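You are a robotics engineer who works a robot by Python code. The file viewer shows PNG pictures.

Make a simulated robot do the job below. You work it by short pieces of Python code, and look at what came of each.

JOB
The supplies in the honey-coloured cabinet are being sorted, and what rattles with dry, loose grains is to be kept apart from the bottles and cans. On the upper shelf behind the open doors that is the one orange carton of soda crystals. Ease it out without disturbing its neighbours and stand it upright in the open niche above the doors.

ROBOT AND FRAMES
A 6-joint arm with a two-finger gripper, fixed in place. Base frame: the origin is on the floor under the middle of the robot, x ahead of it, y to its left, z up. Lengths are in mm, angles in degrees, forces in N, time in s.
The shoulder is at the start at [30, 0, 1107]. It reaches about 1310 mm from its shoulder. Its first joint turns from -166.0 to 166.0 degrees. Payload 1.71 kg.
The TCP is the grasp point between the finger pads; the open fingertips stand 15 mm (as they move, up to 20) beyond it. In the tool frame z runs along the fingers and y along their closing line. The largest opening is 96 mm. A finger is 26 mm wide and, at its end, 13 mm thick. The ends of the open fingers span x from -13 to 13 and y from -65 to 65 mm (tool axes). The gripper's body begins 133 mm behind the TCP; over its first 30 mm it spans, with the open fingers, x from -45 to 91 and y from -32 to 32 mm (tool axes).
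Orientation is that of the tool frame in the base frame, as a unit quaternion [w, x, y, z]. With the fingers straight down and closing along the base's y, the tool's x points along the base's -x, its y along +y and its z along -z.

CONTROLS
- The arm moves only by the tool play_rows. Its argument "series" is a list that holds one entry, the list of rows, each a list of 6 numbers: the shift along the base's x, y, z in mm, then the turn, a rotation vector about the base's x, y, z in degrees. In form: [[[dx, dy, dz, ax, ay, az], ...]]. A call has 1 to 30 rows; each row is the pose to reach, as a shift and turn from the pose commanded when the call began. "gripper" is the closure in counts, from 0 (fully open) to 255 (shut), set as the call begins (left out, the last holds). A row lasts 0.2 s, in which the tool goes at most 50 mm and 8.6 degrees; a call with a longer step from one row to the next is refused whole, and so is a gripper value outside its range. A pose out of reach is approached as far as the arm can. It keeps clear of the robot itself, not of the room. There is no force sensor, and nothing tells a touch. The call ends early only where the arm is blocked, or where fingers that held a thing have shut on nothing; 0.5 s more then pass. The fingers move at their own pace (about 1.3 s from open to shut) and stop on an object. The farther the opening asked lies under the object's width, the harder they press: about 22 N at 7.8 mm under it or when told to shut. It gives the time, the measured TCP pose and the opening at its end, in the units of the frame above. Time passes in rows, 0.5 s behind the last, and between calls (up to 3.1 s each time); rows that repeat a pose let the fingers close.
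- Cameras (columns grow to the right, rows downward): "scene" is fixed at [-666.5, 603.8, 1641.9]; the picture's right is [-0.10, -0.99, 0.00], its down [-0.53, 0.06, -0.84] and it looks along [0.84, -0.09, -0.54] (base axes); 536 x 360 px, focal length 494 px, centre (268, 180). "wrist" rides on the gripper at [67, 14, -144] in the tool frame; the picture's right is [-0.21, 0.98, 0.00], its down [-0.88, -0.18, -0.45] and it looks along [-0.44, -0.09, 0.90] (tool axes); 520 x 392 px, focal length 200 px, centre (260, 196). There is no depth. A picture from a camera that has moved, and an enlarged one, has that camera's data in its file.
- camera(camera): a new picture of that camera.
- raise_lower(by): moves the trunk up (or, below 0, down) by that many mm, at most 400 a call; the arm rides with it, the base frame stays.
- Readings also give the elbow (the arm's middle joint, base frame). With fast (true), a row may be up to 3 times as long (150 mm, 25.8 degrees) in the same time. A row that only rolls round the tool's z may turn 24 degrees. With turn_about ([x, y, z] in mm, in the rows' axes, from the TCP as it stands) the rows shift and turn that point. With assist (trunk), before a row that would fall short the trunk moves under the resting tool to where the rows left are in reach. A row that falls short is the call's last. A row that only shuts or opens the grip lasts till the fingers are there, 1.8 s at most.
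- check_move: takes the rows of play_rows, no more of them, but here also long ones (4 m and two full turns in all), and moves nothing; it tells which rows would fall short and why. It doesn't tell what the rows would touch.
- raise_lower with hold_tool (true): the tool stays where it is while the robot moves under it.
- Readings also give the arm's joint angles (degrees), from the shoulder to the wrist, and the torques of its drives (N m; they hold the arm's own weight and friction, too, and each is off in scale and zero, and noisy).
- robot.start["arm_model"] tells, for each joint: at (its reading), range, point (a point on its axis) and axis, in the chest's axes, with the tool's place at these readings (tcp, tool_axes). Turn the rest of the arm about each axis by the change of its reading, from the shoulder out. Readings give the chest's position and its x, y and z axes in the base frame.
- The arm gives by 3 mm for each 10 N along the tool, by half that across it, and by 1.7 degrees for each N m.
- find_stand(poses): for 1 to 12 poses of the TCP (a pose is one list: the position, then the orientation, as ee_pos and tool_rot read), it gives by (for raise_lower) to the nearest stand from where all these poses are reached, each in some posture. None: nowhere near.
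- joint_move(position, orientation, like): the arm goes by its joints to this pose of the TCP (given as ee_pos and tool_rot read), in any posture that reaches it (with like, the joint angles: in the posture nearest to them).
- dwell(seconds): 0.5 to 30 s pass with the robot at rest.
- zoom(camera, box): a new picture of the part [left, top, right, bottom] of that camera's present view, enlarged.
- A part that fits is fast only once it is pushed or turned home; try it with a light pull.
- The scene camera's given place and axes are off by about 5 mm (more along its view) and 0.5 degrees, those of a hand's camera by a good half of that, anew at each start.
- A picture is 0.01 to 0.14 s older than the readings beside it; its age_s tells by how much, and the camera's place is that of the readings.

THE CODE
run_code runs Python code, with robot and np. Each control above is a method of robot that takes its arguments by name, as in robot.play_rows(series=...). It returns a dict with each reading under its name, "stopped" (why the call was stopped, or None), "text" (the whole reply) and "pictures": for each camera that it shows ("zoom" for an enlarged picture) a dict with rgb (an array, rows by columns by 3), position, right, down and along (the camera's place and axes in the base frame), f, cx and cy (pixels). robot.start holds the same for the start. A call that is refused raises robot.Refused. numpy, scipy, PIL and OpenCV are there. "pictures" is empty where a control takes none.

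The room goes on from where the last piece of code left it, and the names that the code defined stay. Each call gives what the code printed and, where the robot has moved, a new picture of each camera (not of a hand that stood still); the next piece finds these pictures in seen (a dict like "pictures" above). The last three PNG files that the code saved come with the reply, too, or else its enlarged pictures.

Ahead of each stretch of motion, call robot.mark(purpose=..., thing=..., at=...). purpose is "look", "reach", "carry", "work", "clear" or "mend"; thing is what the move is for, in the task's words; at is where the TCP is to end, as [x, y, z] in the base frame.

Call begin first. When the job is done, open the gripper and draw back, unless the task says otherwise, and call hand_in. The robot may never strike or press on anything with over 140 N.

Request:
begin()

```text
The code runs in /workdir/runs/start0.
time_s: 0.0
ee_pos: [736.2, -10.3, 1092.2]
tool_rot: [-0.001, 0.0, 1.0, 0.0]
gripper_width: 95.9
joint angles: [0.8, 21.1, 0.0, 118.1, 0.0, 89.2, -0.8]
joint torques: [0.8, -26.87, 2.41, -15.87, -0.12, -0.12, -0.15]
elbow: [208.9, -2.4, 1573.9]
trunk travel left (down, up): [-274.0, 116.0]
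chest position: [18.5, 0.2, 1107.4]
chest axes: [[0.9999, 0.0, -0.0158], [0.0, 1.0, 0.0], [0.0158, 0.0, 0.9999]]
at 0 s; pictures: scene, wrist
```

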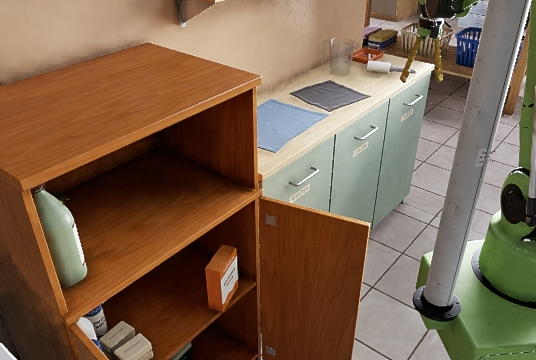

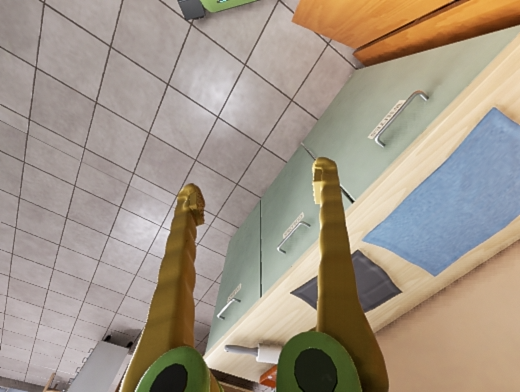

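```python
import pprint
s=robot.start
for k,v in s.items():
    if k!='pictures': print(k, v)
for k,p in s['pictures'].items():
    print(k,{a:b for a,b in p.items() if a!='rgb'})
from PIL import Image
Image.fromarray(s['pictures']['scene']['rgb']).resize((1608,1080),Image.LANCZOS).save('a.png')
z=robot.zoom(camera='scene',box=[170,220,290,340])
print({a:b for a,b in z['pictures']['zoom'].items() if a!='rgb'}, z['pictures']['zoom']['rgb'].shape)
Image.fromarray(z['pictures']['zoom']['rgb']).save('b.png')
```

```text
stopped None
text time_s: 0.0
ee_pos: [736.2, -10.3, 1092.2]
tool_rot: [-0.001, 0.0, 1.0, 0.0]
gripper_width: 95.9
joint angles: [0.8, 21.1, 0.0, 118.1, 0.0, 89.2, -0.8]
joint torques: [0.8, -26.87, 2.41, -15.87, -0.12, -0.12, -0.15]
elbow: [208.9, -2.4, 1573.9]
trunk travel left (down, up): [-274.0, 116.0]
chest position: [18.5, 0.2, 1107.4]
chest axes: [[0.9999, 0.0, -0.0158], [0.0, 1.0, 0.0], [0.0158, 0.0, 0.9999]]
time_s 0.0
ee_pos [736.2, -10.3, 1092.2]
tool_rot [-0.001, 0.0, 1.0, 0.0]
gripper_width 95.9
joint angles [0.8, 21.1, 0.0, 118.1, 0.0, 89.2, -0.8]
joint torques [0.8, -26.87, 2.41, -15.87, -0.12, -0.12, -0.15]
elbow [208.9, -2.4, 1573.9]
trunk travel left (down, up) [-274.0, 116.0]
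chest position [18.5, 0.2, 1107.4]
chest axes [[0.9999, 0.0, -0.0158], [0.0, 1.0, 0.0], [0.0158, 0.0, 0.9999]]
arm_model {'at': [0.79, 21.05, 0.0, 118.13, 0.01, 89.16, -0.79], 'range': [[-164.0, 164.0], [-52.0, 84.0], [0.0, 0.0], [28.0, 167.0], [-164.0, 164.0], [-115.0, 115.0], [-172.0, 172.0]], 'point': [[15.4, 0.0, -177.4], [12.6, 0.0, 0.6], [64.1, -0.8, 141.2], [184.5, -2.5, 469.2], [594.2, -8.1, 258.4], [694.2, -9.4, 260.0], [696.2, -9.4, 195.0]], 'axis': [[0.0158, 0.0, -0.9999], [0.0, 0.0, 0.0], [0.0, 0.0, 0.0], [0.0, 0.0, 0.0], [0.9998, -0.0137, 0.0157], [0.0137, 0.9999, 0.0004], [0.0304, -0.0001, -0.9995]], 'slides': [False, False, False, False, False, False, False], 'tcp': [701.8, -9.5, 8.1], 'tool_axes': [[-0.9995, -0.0001, -0.0304], [0.0, 1.0, -0.0001], [0.0304, -0.0001, -0.9995]]}
scene {'position': array([-666.5,  603.8, 1641.9]), 'right': array([-0.1026, -0.9947,  0.    ]), 'down': array([-0.5337,  0.055 , -0.8439]), 'along': array([ 0.8395, -0.0866, -0.5365]), 'f': 494.5, 'cx': 268.0, 'cy': 180.0, 'age_s': 0.123}
wrist {'position': array([ 670.6,    3.9, 1236.1]), 'right': array([ 0.2068,  0.9784, -0.0023]), 'down': array([ 0.8768, -0.1843,  0.4443]), 'along': array([ 0.4343, -0.094 , -0.8958]), 'f': 199.5, 'cx': 260.0, 'cy': 196.0, 'age_s': 0.096}
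{'position': array([-666.5,  603.8, 1641.9]), 'right': array([-0.1026, -0.9947,  0.    ]), 'down': array([-0.5337,  0.055 , -0.8439]), 'along': array([ 0.8395, -0.0866, -0.5365]), 'f': 1483.6, 'cx': 382.0, 'cy': -120.0, 'age_s': 0.123} (360, 536, 3)
at 0 s; pictures: a.png, b.png
```

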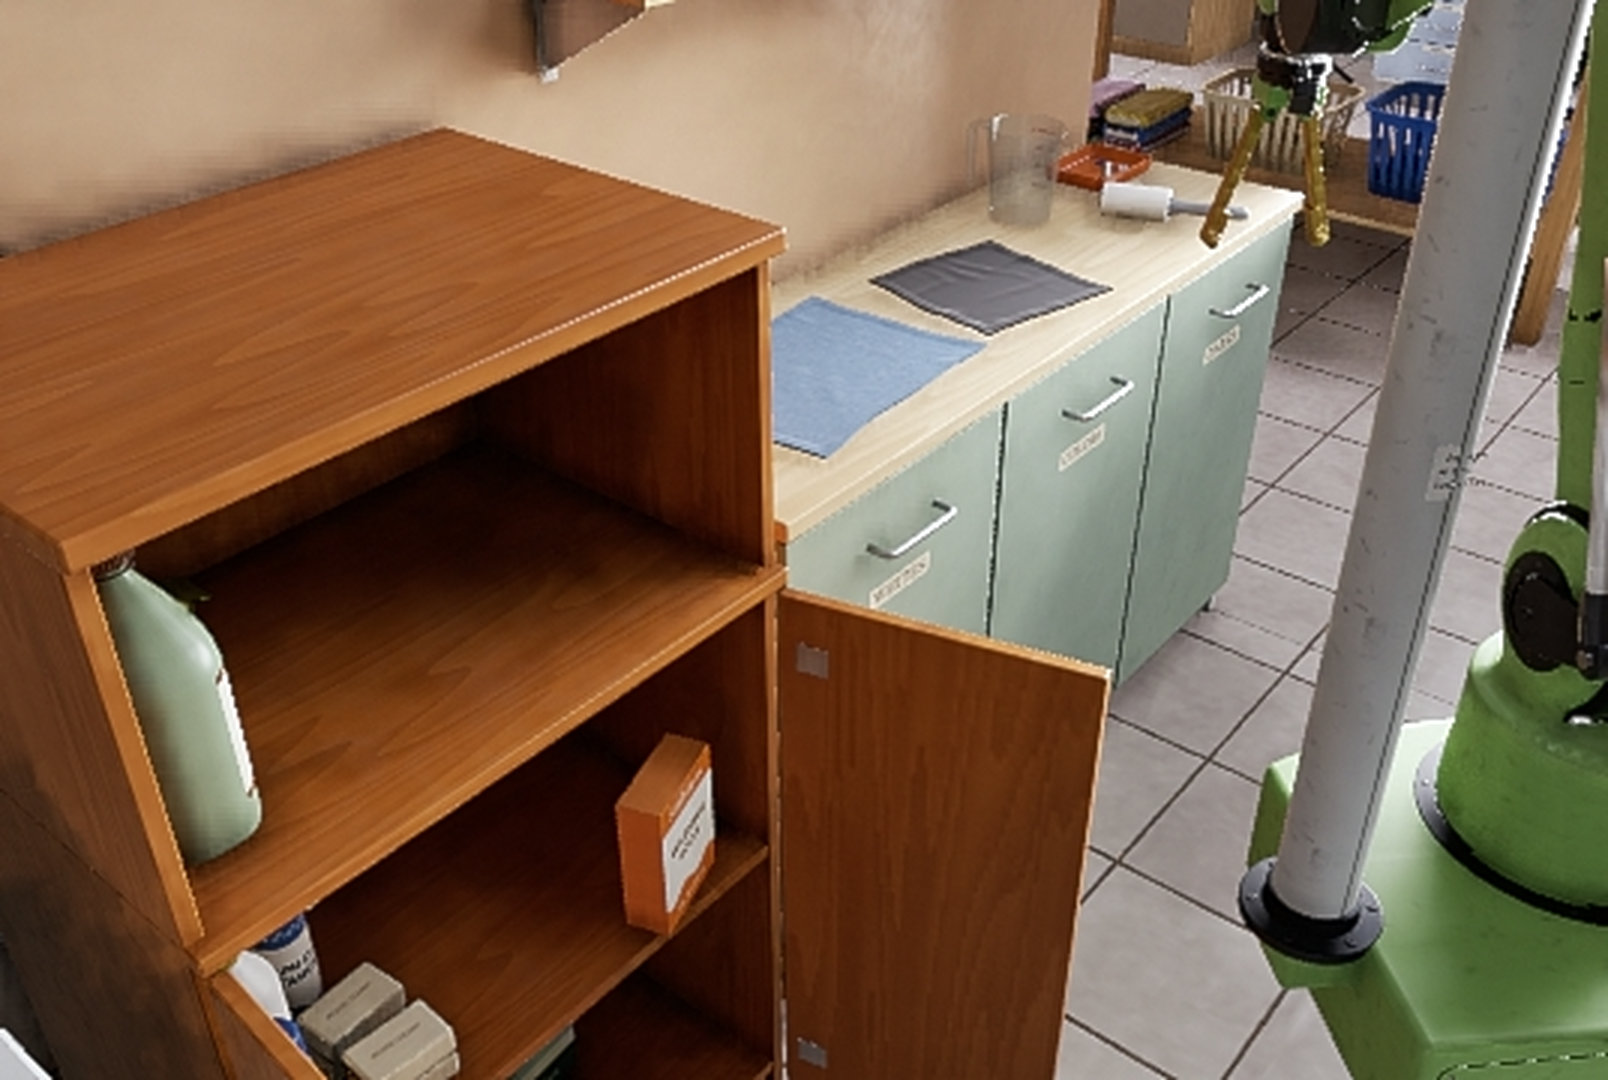

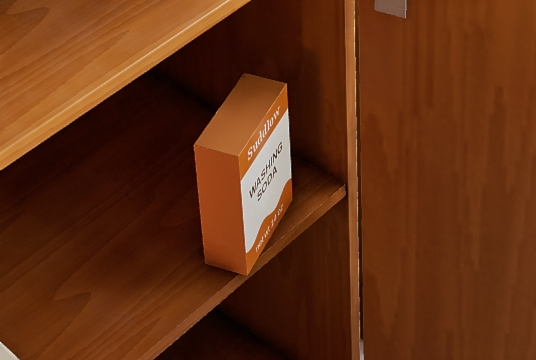

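```python
import cv2
def Z(cam,box,name,sc=2):
    z=robot.zoom(camera=cam,box=box)['pictures']['zoom']
    im=Image.fromarray(z['rgb']); im.resize((im.width*sc,im.height*sc),Image.LANCZOS).save(name)
    print(name,z['f'],z['cx'],z['cy'],z['rgb'].shape)
    return z
def ray(p,u,v):
    d=p['along']+p['right']*(u-p['cx'])/p['f']+p['down']*(v-p['cy'])/p['f']
    return np.array(p['position'],float),d/np.linalg.norm(d)
def atz(p,u,v,z):
    o,d=ray(p,u,v); return o+d*(z-o[2])/d[2]
def proj(p,X):
    d=np.array(X,float)-p['position']; a=d@p['along']
    return np.array([p['cx']+p['f']*(d@p['right'])/a,p['cy']+p['f']*(d@p['down'])/a]).T
def tri(obs):
    A=np.zeros((3,3));b=np.zeros(3)
    for p,u,v in obs:
        o,d=ray(p,u,v);M=np.eye(3)-np.outer(d,d);A+=M;b+=M@o
    X=np.linalg.solve(A,b)
    return X,[np.round(proj(p,X)-[u,v],1) for p,u,v in obs]
np.set_printoptions(precision=1,suppress=True)
S0=s['pictures']['scene'];W0=s['pictures']['wrist']
zw1=Z('wrist',[260,0,520,196],'a.png')
zw2=Z('wrist',[260,130,520,326],'b.png')
zs1=Z('scene',[230,60,430,194],'c.png')
```

```text
a.png 399.0 0.0 392.0 (392, 520, 3)
b.png 399.0 0.0 132.0 (392, 520, 3)
c.png 1325.4 101.8 322.0 (360, 536, 3)
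at 0 s; pictures: a.png, b.png, c.png
```

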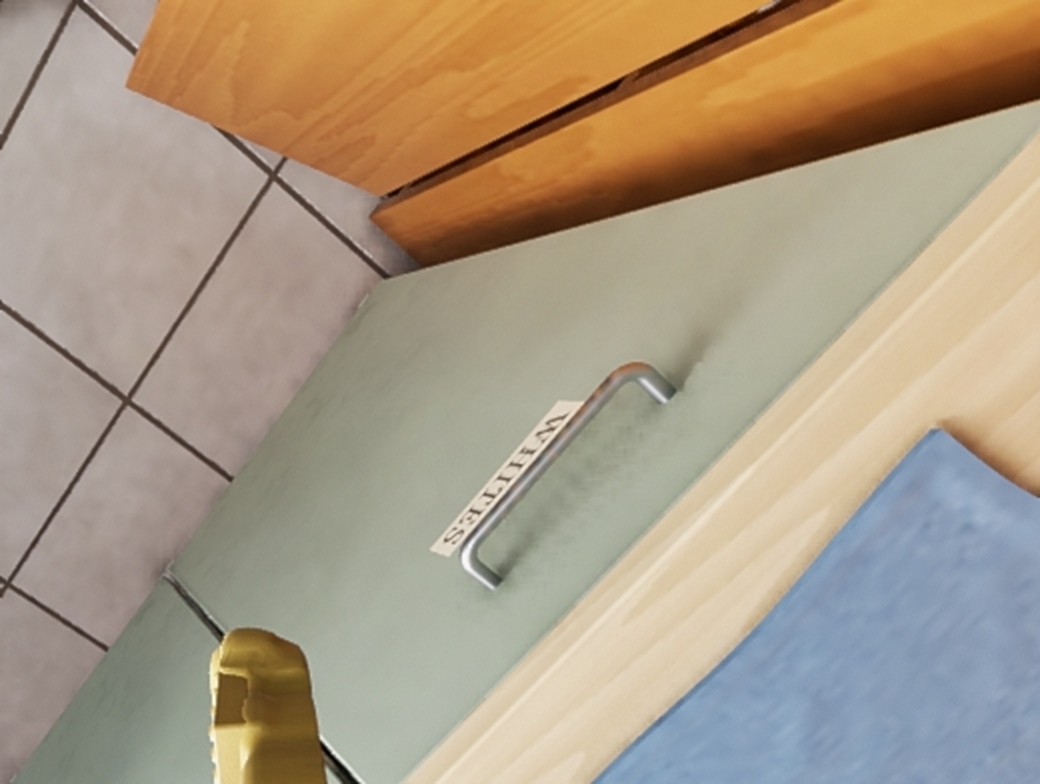

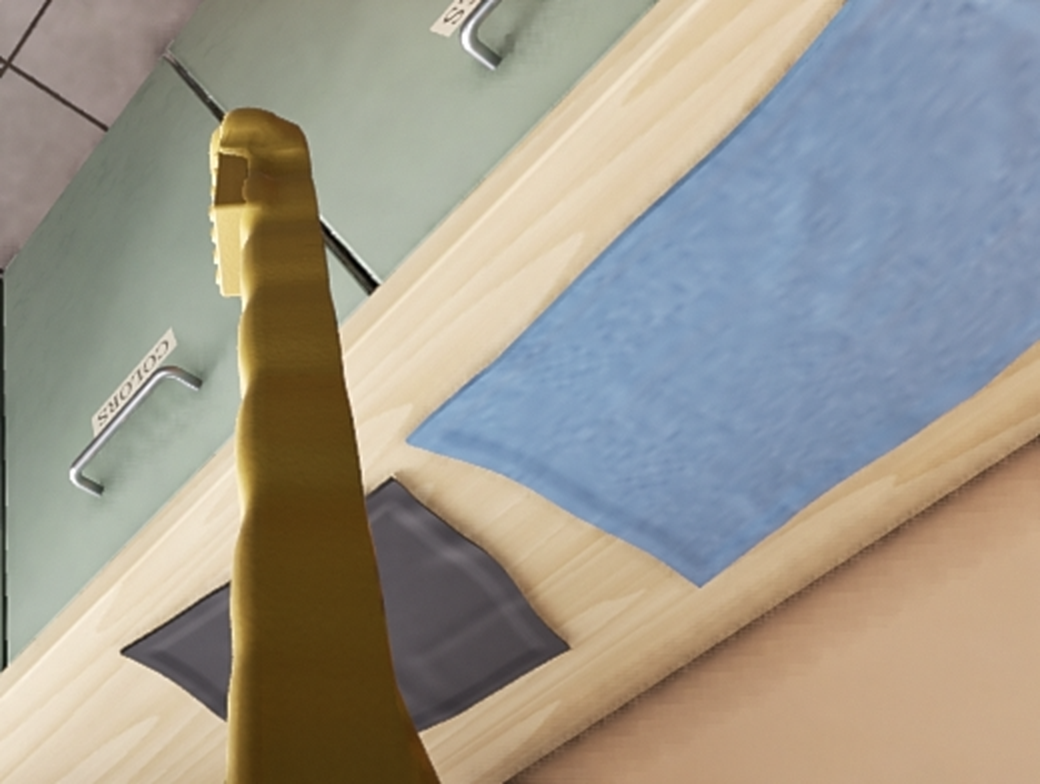

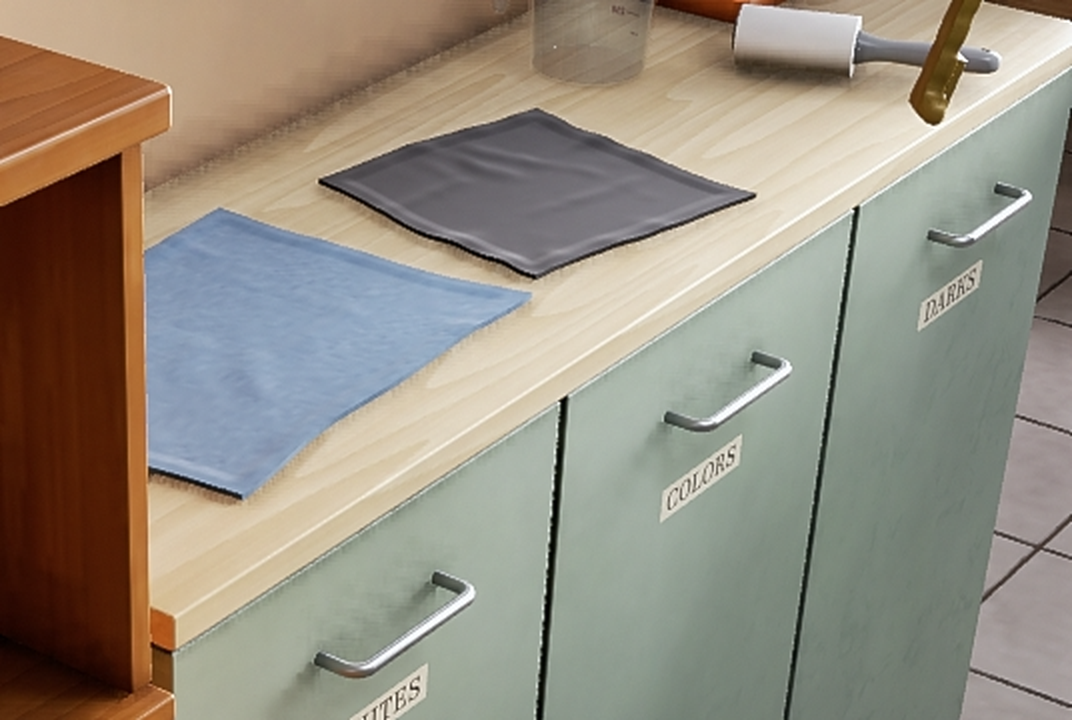

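```python
print(tri([(zs1,243/2,498/2),(zw1,937/2,428/2)]))
print(tri([(zs1,531/2,294/2),(zw2,406/2,441/2)]))
print(tri([(zs1,219/2,208/2),(zw2,701/2,587/2)]))
print(tri([(zs1,756/2,195/2),(zw2,121/2,652/2)]))
print(tri([(zs1,320/2,181/2),(zw2,569/2,648/2)]))
print(tri([(zs1,320/2,660/2),(zw1,670/2,397/2)]))
print('cab corner floor',atz(zw1,370/2,215/2,0), atz(zw1,420/2,265/2,0))
print('tile',atz(zw1,275/2,175/2,0),atz(zw1,128/2,400/2,0),atz(zw1,5/2,585/2,0),atz(zw1,230/2,480/2,0))
for z in (0,40,80): print('door bottom',atz(zw1,127/2,87/2,z),atz(zw1,382/2,197/2,z))
for z in (1000,1100,1200,1300):
    print(z,[atz(S0,u/3,v/3,z) for u,v in [(785,230),(445,128),(62,545)]])
zs2=Z('scene',[0,150,200,360],'a.png')
zs3=Z('scene',[200,170,400,360],'b.png')
zs4=Z('scene',[190,235,260,320],'c.png')
```

```text
(array([777.8, 429.8, 825.7]), [array([0.1, 0.1]), array([0.5, 0.1])])
(array([1045.3,  189.6,  829.9]), [array([0.5, 0.6]), array([0.8, 0.7])])
(array([1222.3,  396.5,  829.8]), [array([0.3, 0.8]), array([1., 1.])])
(array([1195. ,  -17.1,  835.8]), [array([-0.2, -0.2]), array([-0.3, -0.1])])
(array([1270. ,  311.5,  829.1]), [array([0.2, 0.6]), array([0.6, 0.8])])
(array([754.9, 382.8, 717.6]), [array([-0.8, -0.8]), array([-1.2, -0.5])])
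cab corner floor [573.8 504.    0. ] [642.3 567.6   0. ]
tile [507.  387.9   0. ] [721.3 172.8  -0. ] [937.  -47.6   0. ] [856.  303.4   0. ]
door bottom [383.2 218.2   0. ] [557.8 519.    0. ]
door bottom [392.5 211.3  40. ] [561.5 502.3  40. ]
door bottom [401.8 204.4  80. ] [565.1 485.6  80. ]
1000 [array([1030.8,  451.7, 1000. ]), array([1484.7,  898.8, 1000. ]), array([ 391.6, 1093.1, 1000. ])]
1100 [array([ 766.4,  475.4, 1100. ]), array([1149.6,  852.8, 1100. ]), array([ 226.7, 1016.9, 1100. ])]
1200 [array([ 502. ,  499.1, 1200. ]), array([ 814.5,  806.9, 1200. ]), array([  61.9,  940.6, 1200. ])]
1300 [array([ 237.6,  522.8, 1300. ]), array([ 479.3,  760.9, 1300. ]), array([-102.9,  864.4, 1300. ])]
a.png 847.8 459.4 51.4 (360, 536, 3)
b.png 937.0 207.4 18.9 (360, 536, 3)
c.png 2094.5 450.1 -232.9 (360, 536, 3)
at 0 s; pictures: a.png, b.png, c.png
```

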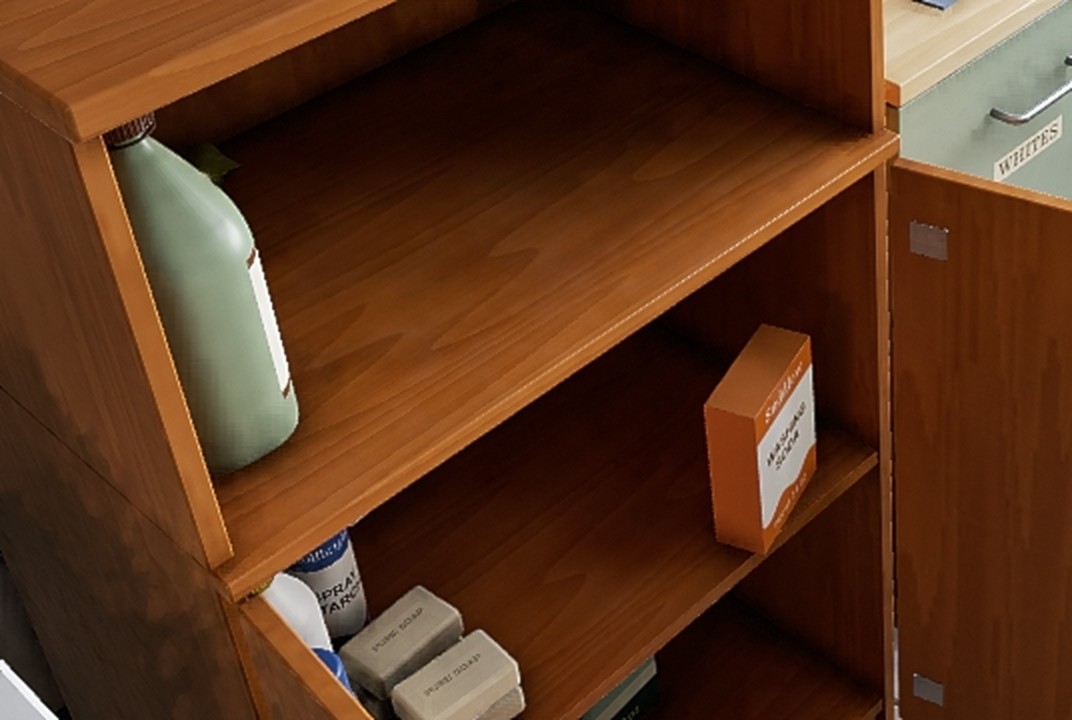

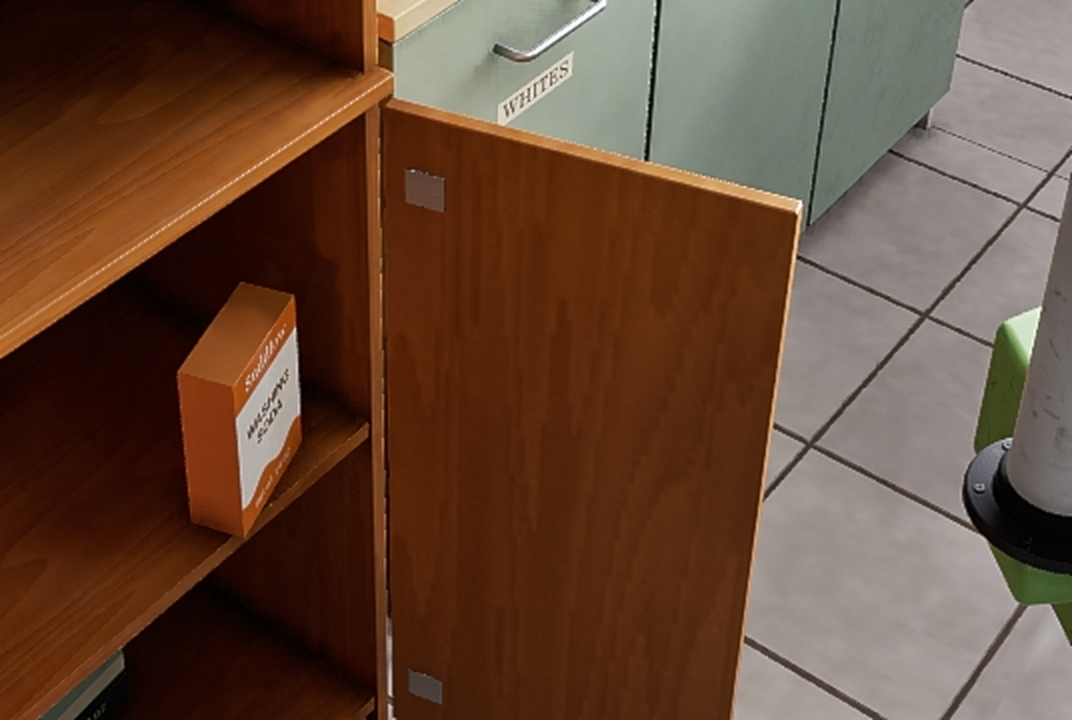

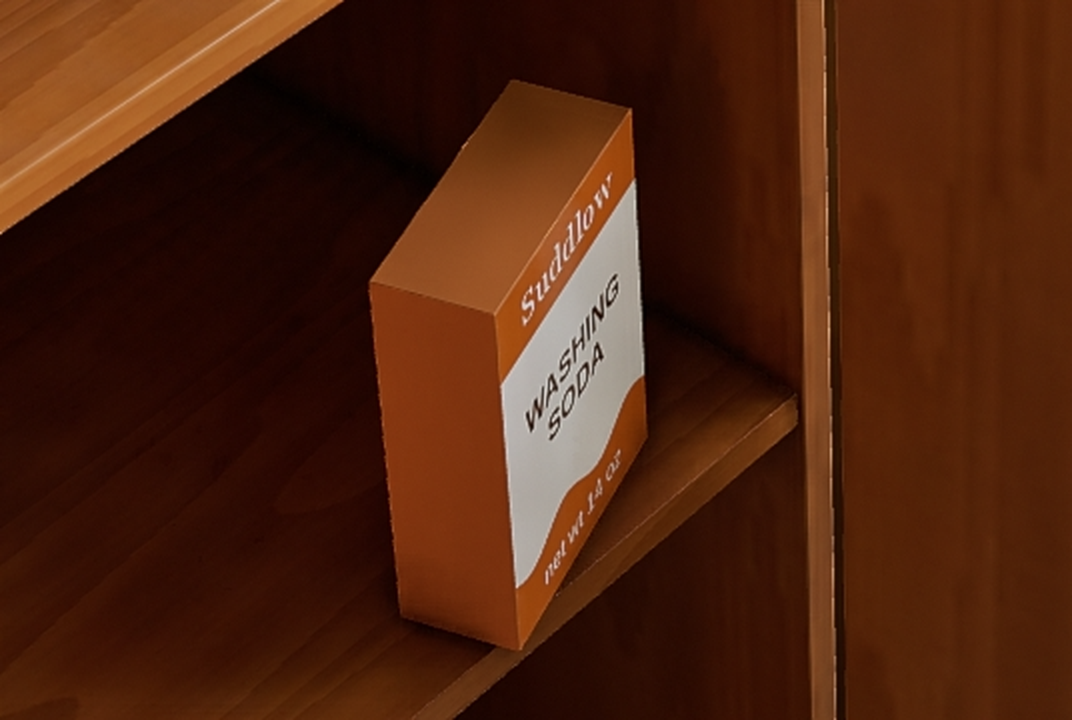

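```python
# front plane
for (p,q) in [((785/3,230/3),(62/3,545/3))]:
    A=atz(S0,*p,1180);B=atz(S0,*q,1180);print(np.degrees(np.arctan2(*(B-A)[[1,0]])))
A=atz(zs2,897/2,137/2,900);B=atz(zs2,229/2,587/2,900);print(np.degrees(np.arctan2(*(B-A)[[1,0]])))
# side panel's outer front edge : scene rays (vertical line)
for u,v,p in [(141,150,zs1),(150,680,zs1),(382,110,zs3),(389,700,zs3)]:
    o,d=ray(p,u/2,v/2); print('edge at x=570',o+d*(570-o[0])/d[0])
# wrist rays along the side's front edge
for u,v in [(370,215),(600,110),(835,3)]:
    o,d=ray(zw1,u/2,v/2); print('wrist edge y=498',o+d*(498-o[1])/d[1])
```

```text
134.9052947886605
135.0780455429518
edge at x=570 [ 570.   507.4 1143.8]
edge at x=570 [570.  506.4 829.8]
edge at x=570 [570.  502.8 784.6]
edge at x=570 [570.  502.4  59.7]
wrist edge y=498 [575.  498.   14.9]
wrist edge y=498 [577.2 498.  447.3]
wrist edge y=498 [578.3 498.  642.8]
at 0 s; pictures: none, as the robot has not moved
```

```python
O=np.array([573,503,0.]);ea=np.array([-1,1,0])/2**.5;eb=np.array([1,1,0])/2**.5;ez=np.array([0,0,1.])
def toC(X): d=np.array(X)-O; return np.array([d@ea,d@eb,d[2]])
def frC(a,b,z): return O+a*ea+b*eb+z*ez
def atb(p,u,v,b):
    o,d=ray(p,u,v); return o+d*(b-(o-O)@eb)/(d@eb)
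for n,p,u,v,b in [('top corner R',zs1,170,90,-15),('top under R',zs1,168,130,-15),('niche ceil R inner',zs1,121,152,0),('niche floor R inner',zs3,363,72,0),('niche floor R outer',zs3,378,66,0),
  ('mid slab corner R',zs3,393,74,-15),('niche floor L inner',zs2,232,555,0),('niche floor L outer',zs2,212,568,0),('niche ceil L inner',zs2,103,135,0),('under slab R',zs3,365,115,0),
  ('shelf R',zs4,795,393,0),('shelf R',zs4,795,393,10),('shelf R',zs4,795,393,20),('shelf L',zs2,560,720,10),('shelf m',zs4,410,720,10)]:
    print(n,toC(atb(p,u/2,v/2,b)))
for z in (780,800):
    print('door R',toC(atz(zs3,386/2,106/2,z)),toC(atz(zs3,797/2,211/2,z)),toC(atz(zs3,802/2,202/2,z)), atz(zs3,797/2,211/2,z))
    print('door L',toC(atz(zs2,260/2,597/2,z)),toC(atz(zs2,372/2,718/2,z)))
print('robot',toC([0,0,0]))
```

```text
top corner R [   1.7  -15.  1177.6]
top under R [   3.4  -15.  1157.7]
niche ceil R inner [  21.6   -0.  1148.1]
niche floor R inner [ 21.7   0.  830.5]
niche floor R outer [  3.5   0.  826.8]
mid slab corner R [  3.  -15.  825.2]
niche floor L inner [640.8   0.  831.2]
niche floor L outer [654.7   0.  831.4]
niche ceil L inner [ 640.2    0.  1147.2]
under slab R [ 20.2   0.  788.6]
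shelf R [ 23.7   0.  457.8]
shelf R [ 12.3  10.  443.1]
shelf R [  0.8  20.  428.4]
shelf L [421.9  10.  442.4]
shelf m [231.7  10.  443.3]
door R [ -9.6   3.2 780. ] [ -97.3 -324.3  780. ] [-109.4 -321.7  780. ] [412.5 204.9 780. ]
door L [630.    4.6 780. ] [ 640.5 -130.4  780. ]
door R [ 12.6 -15.6 800. ] [ -73.  -335.5  800. ] [ -84.9 -332.9  800. ] [387.4 214.2 800. ]
door L [637.4 -14.1 800. ] [ 647.6 -146.   800. ]
robot [  49.5 -760.8    0. ]
at 0 s; pictures: none, as the robot has not moved
```

```python
from scipy.optimize import least_squares
from scipy.spatial.transform import Rotation as R
# corners: (w: 0 left end,1 right end; t: 0 front,1 back; h)
cobs=[(zs4,(0,0,0),520/2,652/2),(zs4,(0,1,0),401/2,616/2),(zs4,(1,0,0),647/2,437/2),(zs4,(0,0,1),495/2,314/2),(zs4,(0,1,1),370/2,282/2),(zs4,(1,0,1),631/2,109/2),(zs4,(1,1,1),513/2,80/2)]
def corner(q,c,z0):
    x,y,th,W,T,H=q[:6]
    u=np.array([np.cos(th),np.sin(th),0]);v=np.array([-np.sin(th),np.cos(th),0])
    return np.array([x,y,z0])+u*W*c[0]+v*T*c[1]+ez*H*c[2]
for z0 in (445,455,465):
    r=least_squares(lambda q:np.concatenate([proj(p,corner(q,c,z0))-[u,v] for p,c,u,v in cobs]),[450,620,-.4,120,50,180])
    q=r.x;print(z0,q,np.degrees(q[2]),np.abs(r.fun).max())
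    print([toC(corner(q,c,z0)) for c in [(0,0,0),(0,1,0),(1,0,0),(1,1,0)]])
print(s['arm_model'])
Z('scene',[380,0,536,360],'a.png');Z('scene',[60,290,200,360],'b.png');Z('scene',[380,0,500,100],'c.png');
```

```text
445 [443.8 633.   -0.5 119.3  49.2 169.5] -26.518692295651764 0.5642675784949631
[array([183.3,   0.6, 445. ]), array([198.9,  47.3, 445. ]), array([ 70.2,  38.4, 445. ]), array([ 85.8,  85.1, 445. ])]
455 [434.5 632.8  -0.5 118.3  48.8 168.1] -26.51869234142601 0.5642675682331912
[array([189.7,  -6.2, 455. ]), array([205.2,  40.1, 455. ]), array([ 77.5,  31.3, 455. ]), array([ 93. ,  77.6, 455. ])]
465 [425.2 632.6  -0.5 117.3  48.4 166.7] -26.51869233381326 0.5642675837263198
[array([196.1, -12.9, 465. ]), array([211.4,  33. , 465. ]), array([ 84.8,  24.3, 465. ]), array([100.2,  70.2, 465. ])]
{'at': [0.79, 21.05, 0.0, 118.13, 0.01, 89.16, -0.79], 'range': [[-164.0, 164.0], [-52.0, 84.0], [0.0, 0.0], [28.0, 167.0], [-164.0, 164.0], [-115.0, 115.0], [-172.0, 172.0]], 'point': [[15.4, 0.0, -177.4], [12.6, 0.0, 0.6], [64.1, -0.8, 141.2], [184.5, -2.5, 469.2], [594.2, -8.1, 258.4], [694.2, -9.4, 260.0], [696.2, -9.4, 195.0]], 'axis': [[0.0158, 0.0, -0.9999], [0.0, 0.0, 0.0], [0.0, 0.0, 0.0], [0.0, 0.0, 0.0], [0.9998, -0.0137, 0.0157], [0.0137, 0.9999, 0.0004], [0.0304, -0.0001, -0.9995]], 'slides': [False, False, False, False, False, False, False], 'tcp': [701.8, -9.5, 8.1], 'tool_axes': [[-0.9995, -0.0001, -0.0304], [0.0, 1.0, -0.0001], [0.0304, -0.0001, -0.9995]]}
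a.png 494.5 268.0 180.0 (360, 536, 3)
b.png 1893.4 796.3 -329.1 (360, 536, 3)
c.png 1780.4 -351.2 648.0 (360, 536, 3)
at 0 s; pictures: a.png, b.png, c.png
```

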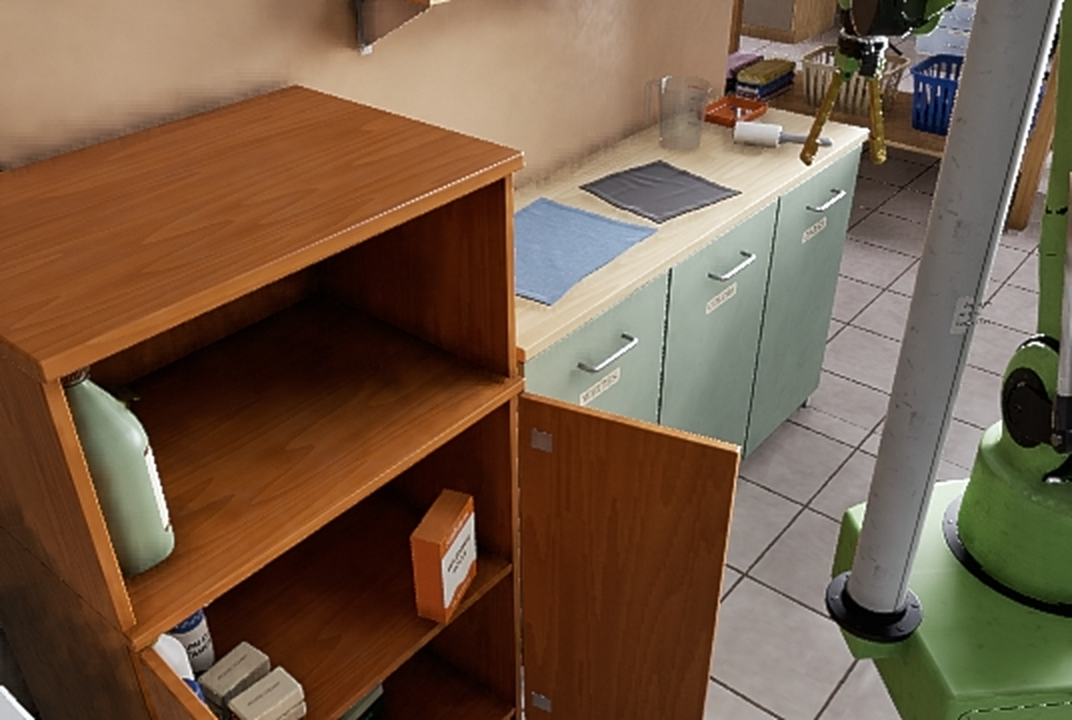

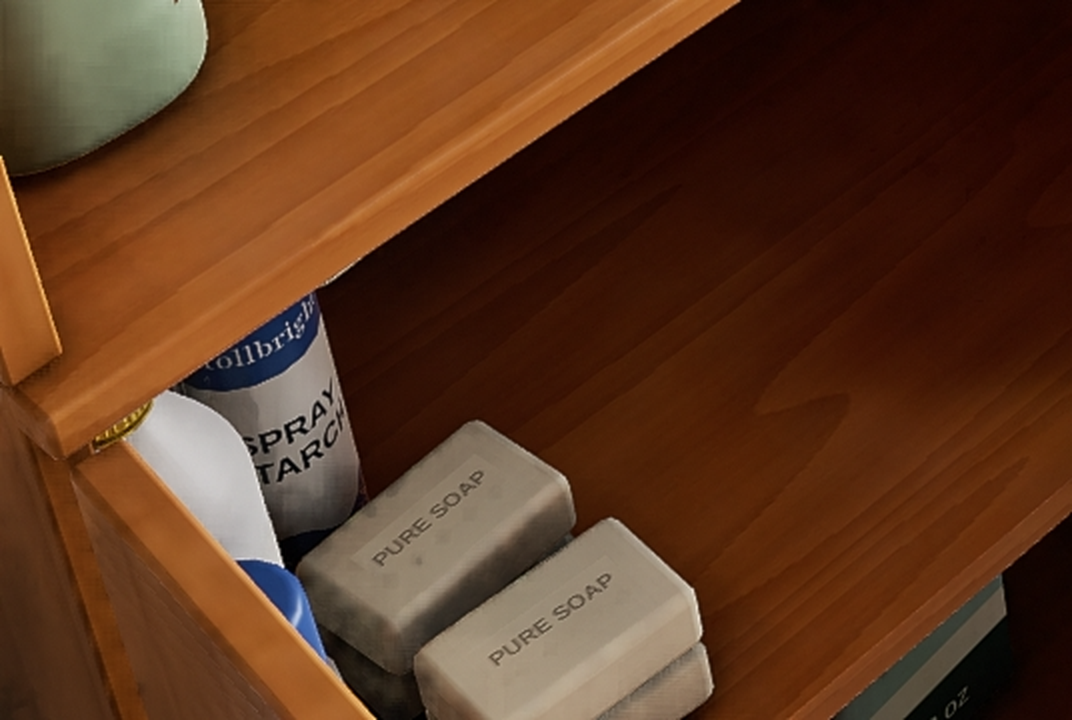

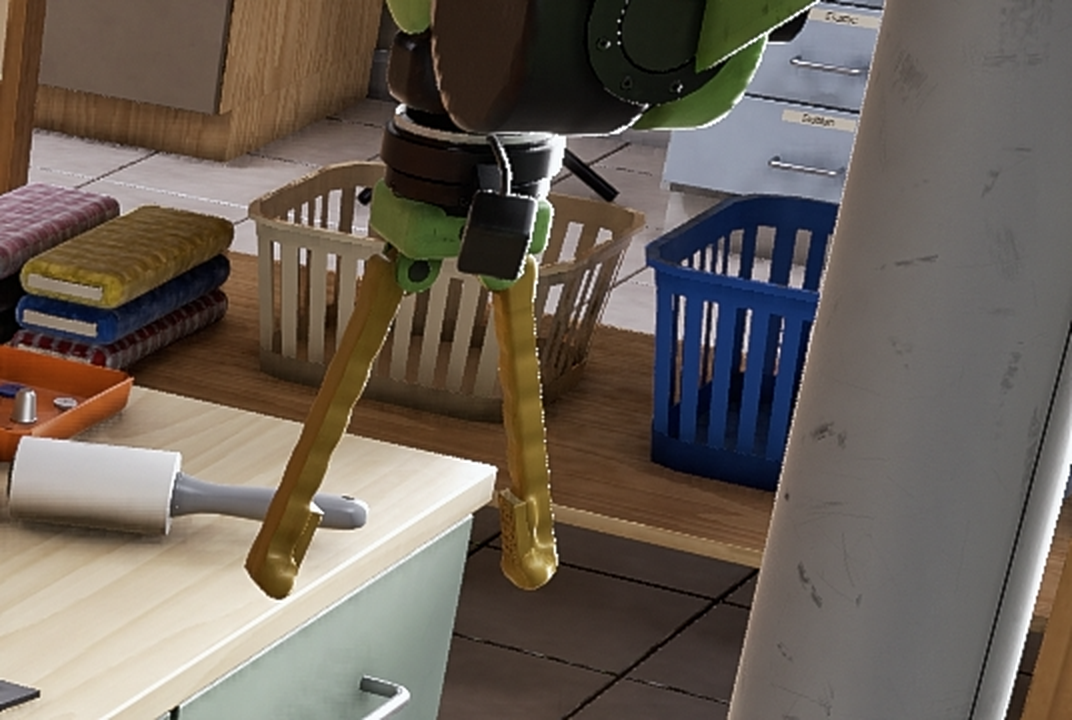

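```python
print('pole',atz(S0,437,303,930),'turret',atz(S0,520,270,930))
z0=452
q=least_squares(lambda q:np.concatenate([proj(p,corner(q,c,z0))-[u,v] for p,c,u,v in cobs]),[450,620,-.4,120,50,180]).x
cen=corner(q,(.5,.5,0),z0);print(cen,toC(cen))
def Rt(yaw,phi,up=1):
    y,p=np.radians([yaw,phi]); z=np.array([np.cos(y)*np.cos(p),np.sin(y)*np.cos(p),-np.sin(p)])
    x=up*np.array([np.cos(y)*np.sin(p),np.sin(y)*np.sin(p),np.cos(p)])
    return R.from_matrix(np.c_[x,np.cross(z,x),z])
def wq(r): a=r.as_quat(); return [float(a[3]),*map(float,a[:3])]
def rq(w): return R.from_quat([*w[1:],w[0]])
P0=np.array(s['ee_pos']);R0=rq(s['tool_rot'])
for phi in (0,15,25):
  for back in (0,60,110,160):
    r=Rt(-26.5,phi);P=cen+[0,0,120]-Rt(-26.5,0).apply([0,0,back])
    w=P-r.apply([0,0,252])
    f=robot.find_stand(poses=[[*map(float,P),*wq(r)]])
    print(phi,back,'az',round(np.degrees(np.arctan2(w[1],w[0]-31))),toC(w),f['text'])
r=Rt(-26.5,15);P=cen+[0,0,120]
print(robot.check_move(series=[[[*map(float,P-P0),*map(float,(r*R0.inv()).as_rotvec(degrees=True))]]])['text'])
```

```text
pole [-25.9 210.  930. ] turret [ 45.4   1.9 930. ]
[501.3 628.3 452. ] [139.3  37.9 452. ]
0 0 az 72 [378.3 -42.1 572. ] by: -200.0
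0 60 az 76 [435.2 -61.1 572. ] by: -200.0
0 110 az 80 [482.6 -77.  572. ] by: -200.0
0 160 az 83 [530.  -92.9 572. ] by: -200.0
15 0 az 71 [370.1 -39.4 637.2] by: -200.0
15 60 az 75 [427.  -58.4 637.2] by: -200.0
15 110 az 79 [474.5 -74.3 637.2] by: -200.0
15 160 az 82 [521.9 -90.1 637.2] by: -200.0
25 0 az 70 [355.9 -34.6 678.5] by: -100.0
25 60 az 74 [412.8 -53.6 678.5] by: -100.0
25 110 az 78 [460.2 -69.5 678.5] by: -200.0
25 160 az 81 [507.6 -85.4 678.5] by: -200.0
would fall short: row 1 (row 1: joint 2 at its end (1 is at the shoulder); short by 120.0 mm and 22.0 degrees; the last pose is in reach with the trunk moved by -100.0 mm; with assist the robot looks for a place from which the rows are in reach)
at 0 s; pictures: scene, wrist
```

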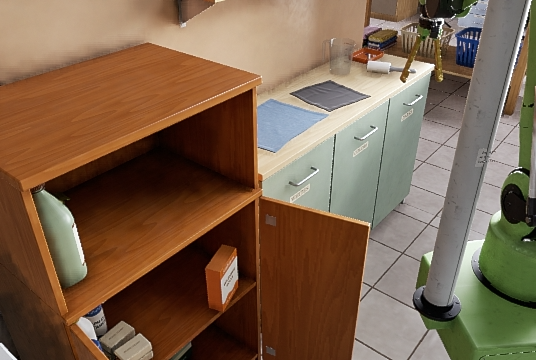

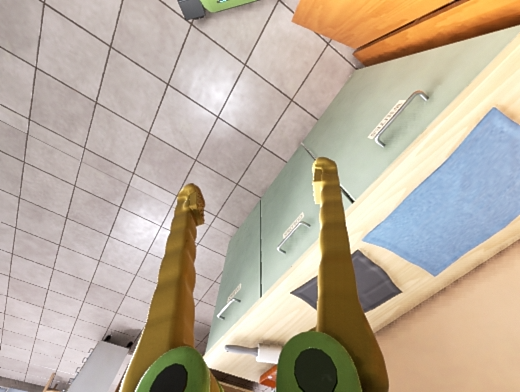

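```python
zf=Z('scene',[395,15,455,90],'a.png')
zg=Z('wrist',[100,140,420,392],'b.png')
def attool(p,u,v,x,P,Rr):
    o,d=ray(p,u,v);o=Rr.inv().apply(o-P);d=Rr.inv().apply(d);return o+d*(x-o[0])/d[0]
print(proj(zf,P0)*2,proj(zf,P0+[0,48,0])*2,proj(zf,P0-[0,48,0])*2)
print(proj(zg,P0)*2,proj(zg,P0+[0,48,0])*2,proj(zg,P0-[0,48,0])*2)
```

```text
a.png 2373.8 -485.6 792.0 (360, 536, 3)
b.png 310.3 260.0 87.1 (392, 520, 3)
[481.8 592.9] [336.8 598.4] [626.  587.4]
[520.  159.3] [709.  123.3] [341.5 193.4]
at 0 s; pictures: a.png, b.png
```

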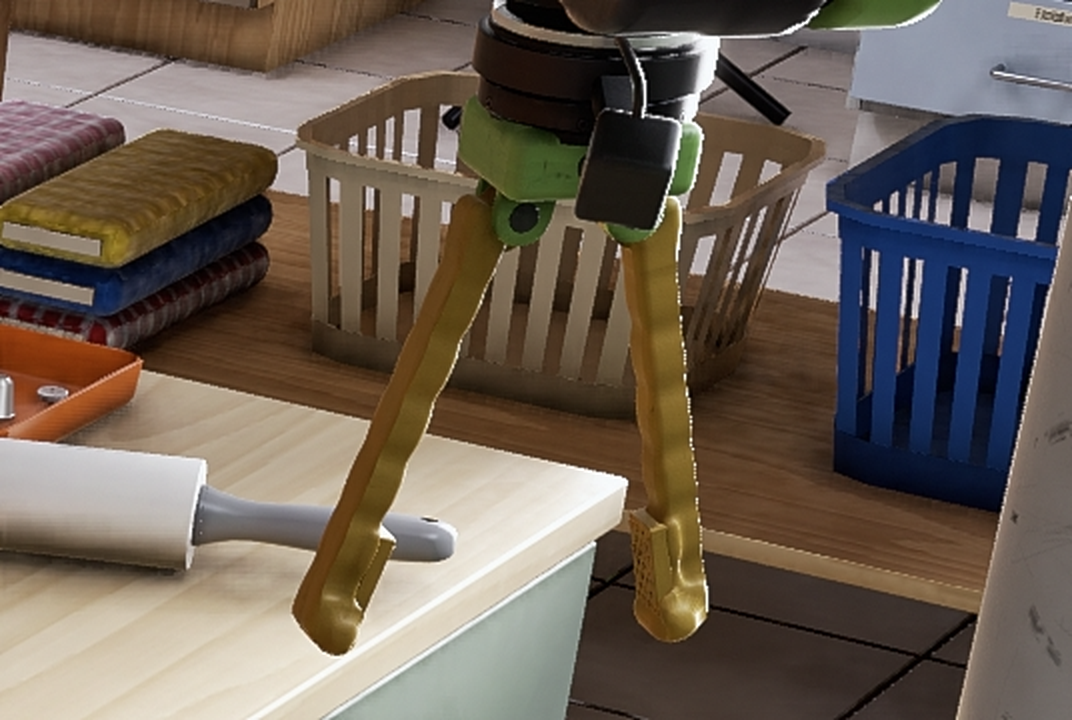

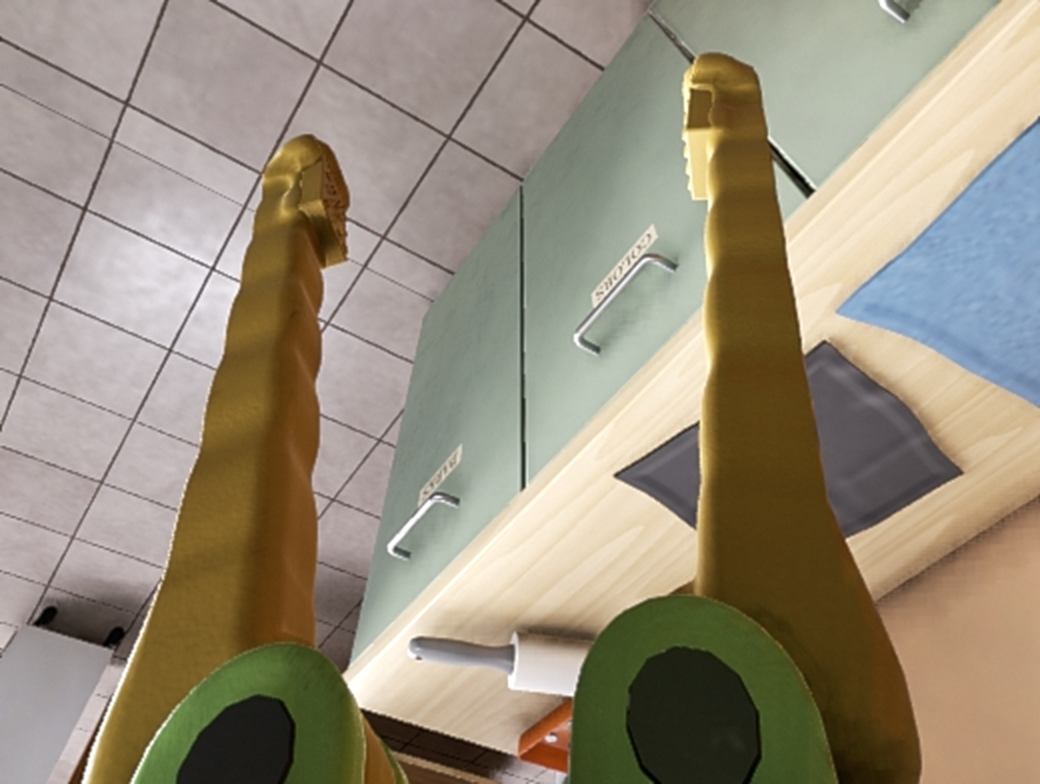

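```python
for x in (0,8,13):
    print('x',x)
    print(' right',[attool(zg,u/2,v/2,x,P0,R0) for u,v in [(684,90),(686,128),(692,198),(706,240),(705,320),(701,430),(700,500),(697,580)]])
for x in (-13,-8,0):
    print('x',x)
    print(' left',[attool(zg,u/2,v/2,x,P0,R0) for u,v in [(349,200),(346,260),(323,280),(321,350),(318,440),(316,520),(314,640)]])
print(attool(zg,695/2,720/2,20,P0,R0),attool(zg,243/2,765/2,20,P0,R0))
```

```text
x 0
 right [array([ 0. , 47.8, 25.6]), array([ 0. , 42.2, -0.2]), array([  0. ,  35.5, -34. ]), array([  0. ,  34.2, -49.2]), array([  0. ,  28.7, -69.7]), array([  0. ,  23.1, -89.1]), array([  0. ,  20.6, -98.2]), array([   0. ,   18.2, -106.5])]
x 8
 right [array([ 8. , 43.7,  5. ]), array([  8. ,  38.8, -17.6]), array([  8. ,  32.9, -47.3]), array([  8. ,  31.8, -60.7]), array([  8. ,  26.9, -78.7]), array([  8. ,  22. , -95.7]), array([   8. ,   19.8, -103.7]), array([   8. ,   17.7, -111. ])]
x 13
 right [array([13. , 41.2, -7.8]), array([ 13. ,  36.7, -28.5]), array([ 13. ,  31.3, -55.6]), array([ 13. ,  30.3, -67.9]), array([ 13. ,  25.8, -84.3]), array([ 13. ,  21.3, -99.9]), array([  13. ,   19.3, -107.2]), array([  13. ,   17.4, -113.9])]
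x -13
 left [array([-13. , -56.3,  22.5]), array([-13. , -48. , -12.2]), array([-13. , -52. , -19.6]), array([-13. , -44.5, -45.7]), array([-13. , -37.9, -69.2]), array([-13. , -33.6, -84.3]), array([ -13. ,  -28.7, -100.7])]
x -8
 left [array([ -8. , -51.8,  12. ]), array([ -8. , -44.1, -20.5]), array([ -8. , -47.8, -27.4]), array([ -8. , -40.8, -51.9]), array([ -8. , -34.6, -73.9]), array([ -8. , -30.5, -88. ]), array([  -8. ,  -26. , -103.4])]
x 0
 left [array([  0. , -44.7,  -4.9]), array([  0. , -37.8, -33.9]), array([  0. , -41.1, -40. ]), array([  0. , -34.8, -61.9]), array([  0. , -29.3, -81.5]), array([  0. , -25.7, -94.1]), array([   0. ,  -21.6, -107.8])]
[  20.    14.9 -125.5] [  20.   -13.3 -125.5]
at 0 s; pictures: none, as the robot has not moved
```

```python
from scipy.interpolate import CubicSpline, PchipInterpolator
from scipy.spatial.transform import Slerp
boxes={'top':([0,-18,1148],[662,440,1180]),'slab':([0,-18,790],[662,440,832]),'shelf':([20,0,434],[640,440,455]),
 'sideR':([0,0,0],[22,440,1150]),'sideL':([640,0,0],[662,440,1150]),'doorL':([635,-350,0],[690,0,805]),'counter':([-1500,10,0],[0,500,835]),
 'soap':([450,5,455],[640,200,530]),'bottle':([530,0,830],[640,200,1140])}
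def handpts(P,r):
    L=[((0,y,8),14) for y in (-55,55)]+[((0,y,-60),15) for y in (-42,42)]+[((0,0,-150),50),((67,14,-150),32),((0,0,-252),85)]
    out=[(P+r.apply(c),rad) for c,rad in L]
    w=out[-1][0];e=np.array([w[0]-31,w[1],0]);e/=np.linalg.norm(e)
    out.append((w-100*e,75));return out
def clear(P,r):
    best=(1e9,'')
    for i,(X,rad) in enumerate(handpts(P,r)):
        c=toC(X)
        for n,(lo,hi) in boxes.items():
            best=min(best,(round(np.linalg.norm(c-np.clip(c,lo,hi))-rad),n+str(i)))
        A=np.array([0,0.]);B=np.array([-85,-340.]);t=np.clip((c[:2]-A)@B/(B@B),0,1)
        best=min(best,(round(np.hypot(np.linalg.norm(c[:2]-t*B),max(0,c[2]-805))-rad-12),'doorR'+str(i)))
    return best
def winfo(P,r):
    w=P-r.apply([0,0,252]);return np.array([np.degrees(np.arctan2(w[1],w[0]-31)),np.hypot(w[0]-31,w[1]),w[2]])
def ease(n):
    t=np.arange(1,n+1)/n;return t*t*(3-2*t)
def mkrows(path,Pc,Rc):
    return [[*map(float,P-Pc),*map(float,(r*Rc.inv()).as_rotvec(degrees=True))] for P,r in path]
def report(path,Pc,Rc):
    for P,r in path:
        print(toC(P),winfo(P,r),clear(P,r),round(np.linalg.norm(P-Pc),1),round(np.degrees((r*Rc.inv()).magnitude()),1));Pc,Rc=P,r
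Rg=Rt(-26.5,15,-1)
P1=frC(130,-160,1050)
sl=Slerp([0,1],R.concatenate([R0,Rg]))
path1=[(P0+(P1-P0)*t,sl(t)) for t in ease(22)]
report(path1,P0,R0)
print(robot.check_move(series=[mkrows(path1,P0,R0)])['text'])
```

```text
[-474.7 -247.  1091.9] [  -0.6  701.6 1343.9] (317, 'counter1') 3.7 0.5
[-464.2 -245.5 1091.2] [   0.2  689.6 1343.1] (315, 'counter1') 10.6 1.4
[-447.5 -243.1 1090.1] [   1.6  670.9 1341.5] (312, 'counter1') 16.9 2.2
[-425.3 -239.9 1088.5] [   3.5  646.8 1338.9] (308, 'counter1') 22.4 2.9
[-398.4 -236.  1086.7] [   6.1  618.6 1334.9] (303, 'counter1') 27.3 3.5
[-367.3 -231.6 1084.5] [   9.3  588.2 1329.3] (297, 'counter1') 31.5 4.0
[-332.8 -226.6 1082.1] [  13.4  557.4 1321.8] (291, 'counter1') 34.9 4.5
[-295.5 -221.2 1079.5] [  18.3  528.3 1312.1] (267, 'top6') 37.7 4.8
[-256.2 -215.6 1076.8] [  24.   503.1 1300.3] (233, 'top6') 39.8 5.1
[-215.5 -209.7 1074. ] [  30.4  483.9 1286.4] (205, 'top6') 41.2 5.3
[-174.2 -203.8 1071.1] [  37.3  472.2 1270.6] (186, 'top6') 41.9 5.4
[-132.8 -197.8 1068.2] [  44.4  468.8 1253.2] (167, 'top3') 41.9 5.4
[ -92.1 -192.  1065.4] [  51.1  473.4 1234.6] (144, 'sideR1') 41.2 5.3
[ -52.8 -186.3 1062.7] [  57.4  484.8 1215.5] (125, 'sideR1') 39.8 5.1
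[ -15.6 -181.  1060.1] [  62.8  501.2 1196.5] (114, 'sideR1') 37.7 4.8
[  18.9 -176.  1057.7] [  67.3  520.6 1178.1] (109, 'sideR1') 34.9 4.5
[  50.  -171.5 1055.5] [  70.9  540.9 1161. ] (111, 'sideR1') 31.5 4.0
[  77.  -167.6 1053.7] [  73.8  560.3 1145.8] (118, 'sideR1') 27.3 3.5
[  99.1 -164.4 1052.1] [  75.9  577.3 1133.1] (121, 'top1') 22.4 2.9
[ 115.8 -162.  1051. ] [  77.4  590.7 1123.5] (120, 'top1') 16.9 2.2
[ 126.3 -160.5 1050.3] [  78.3  599.3 1117.4] (119, 'top1') 10.6 1.4
[ 130. -160. 1050.] [  78.6  602.3 1115.2] (119, 'top1') 3.7 0.5
would fall short: row 12, 13, 14, 15, 16, 17, 18, 19, 20, 21, 22 (row 12: the arm would meet the robot's body; short by 29.0 mm and 4.0 degrees; another posture of the arm reaches the last pose; with assist the robot looks for a place from which the rows are in reach)
at 0 s; pictures: scene, wrist
```

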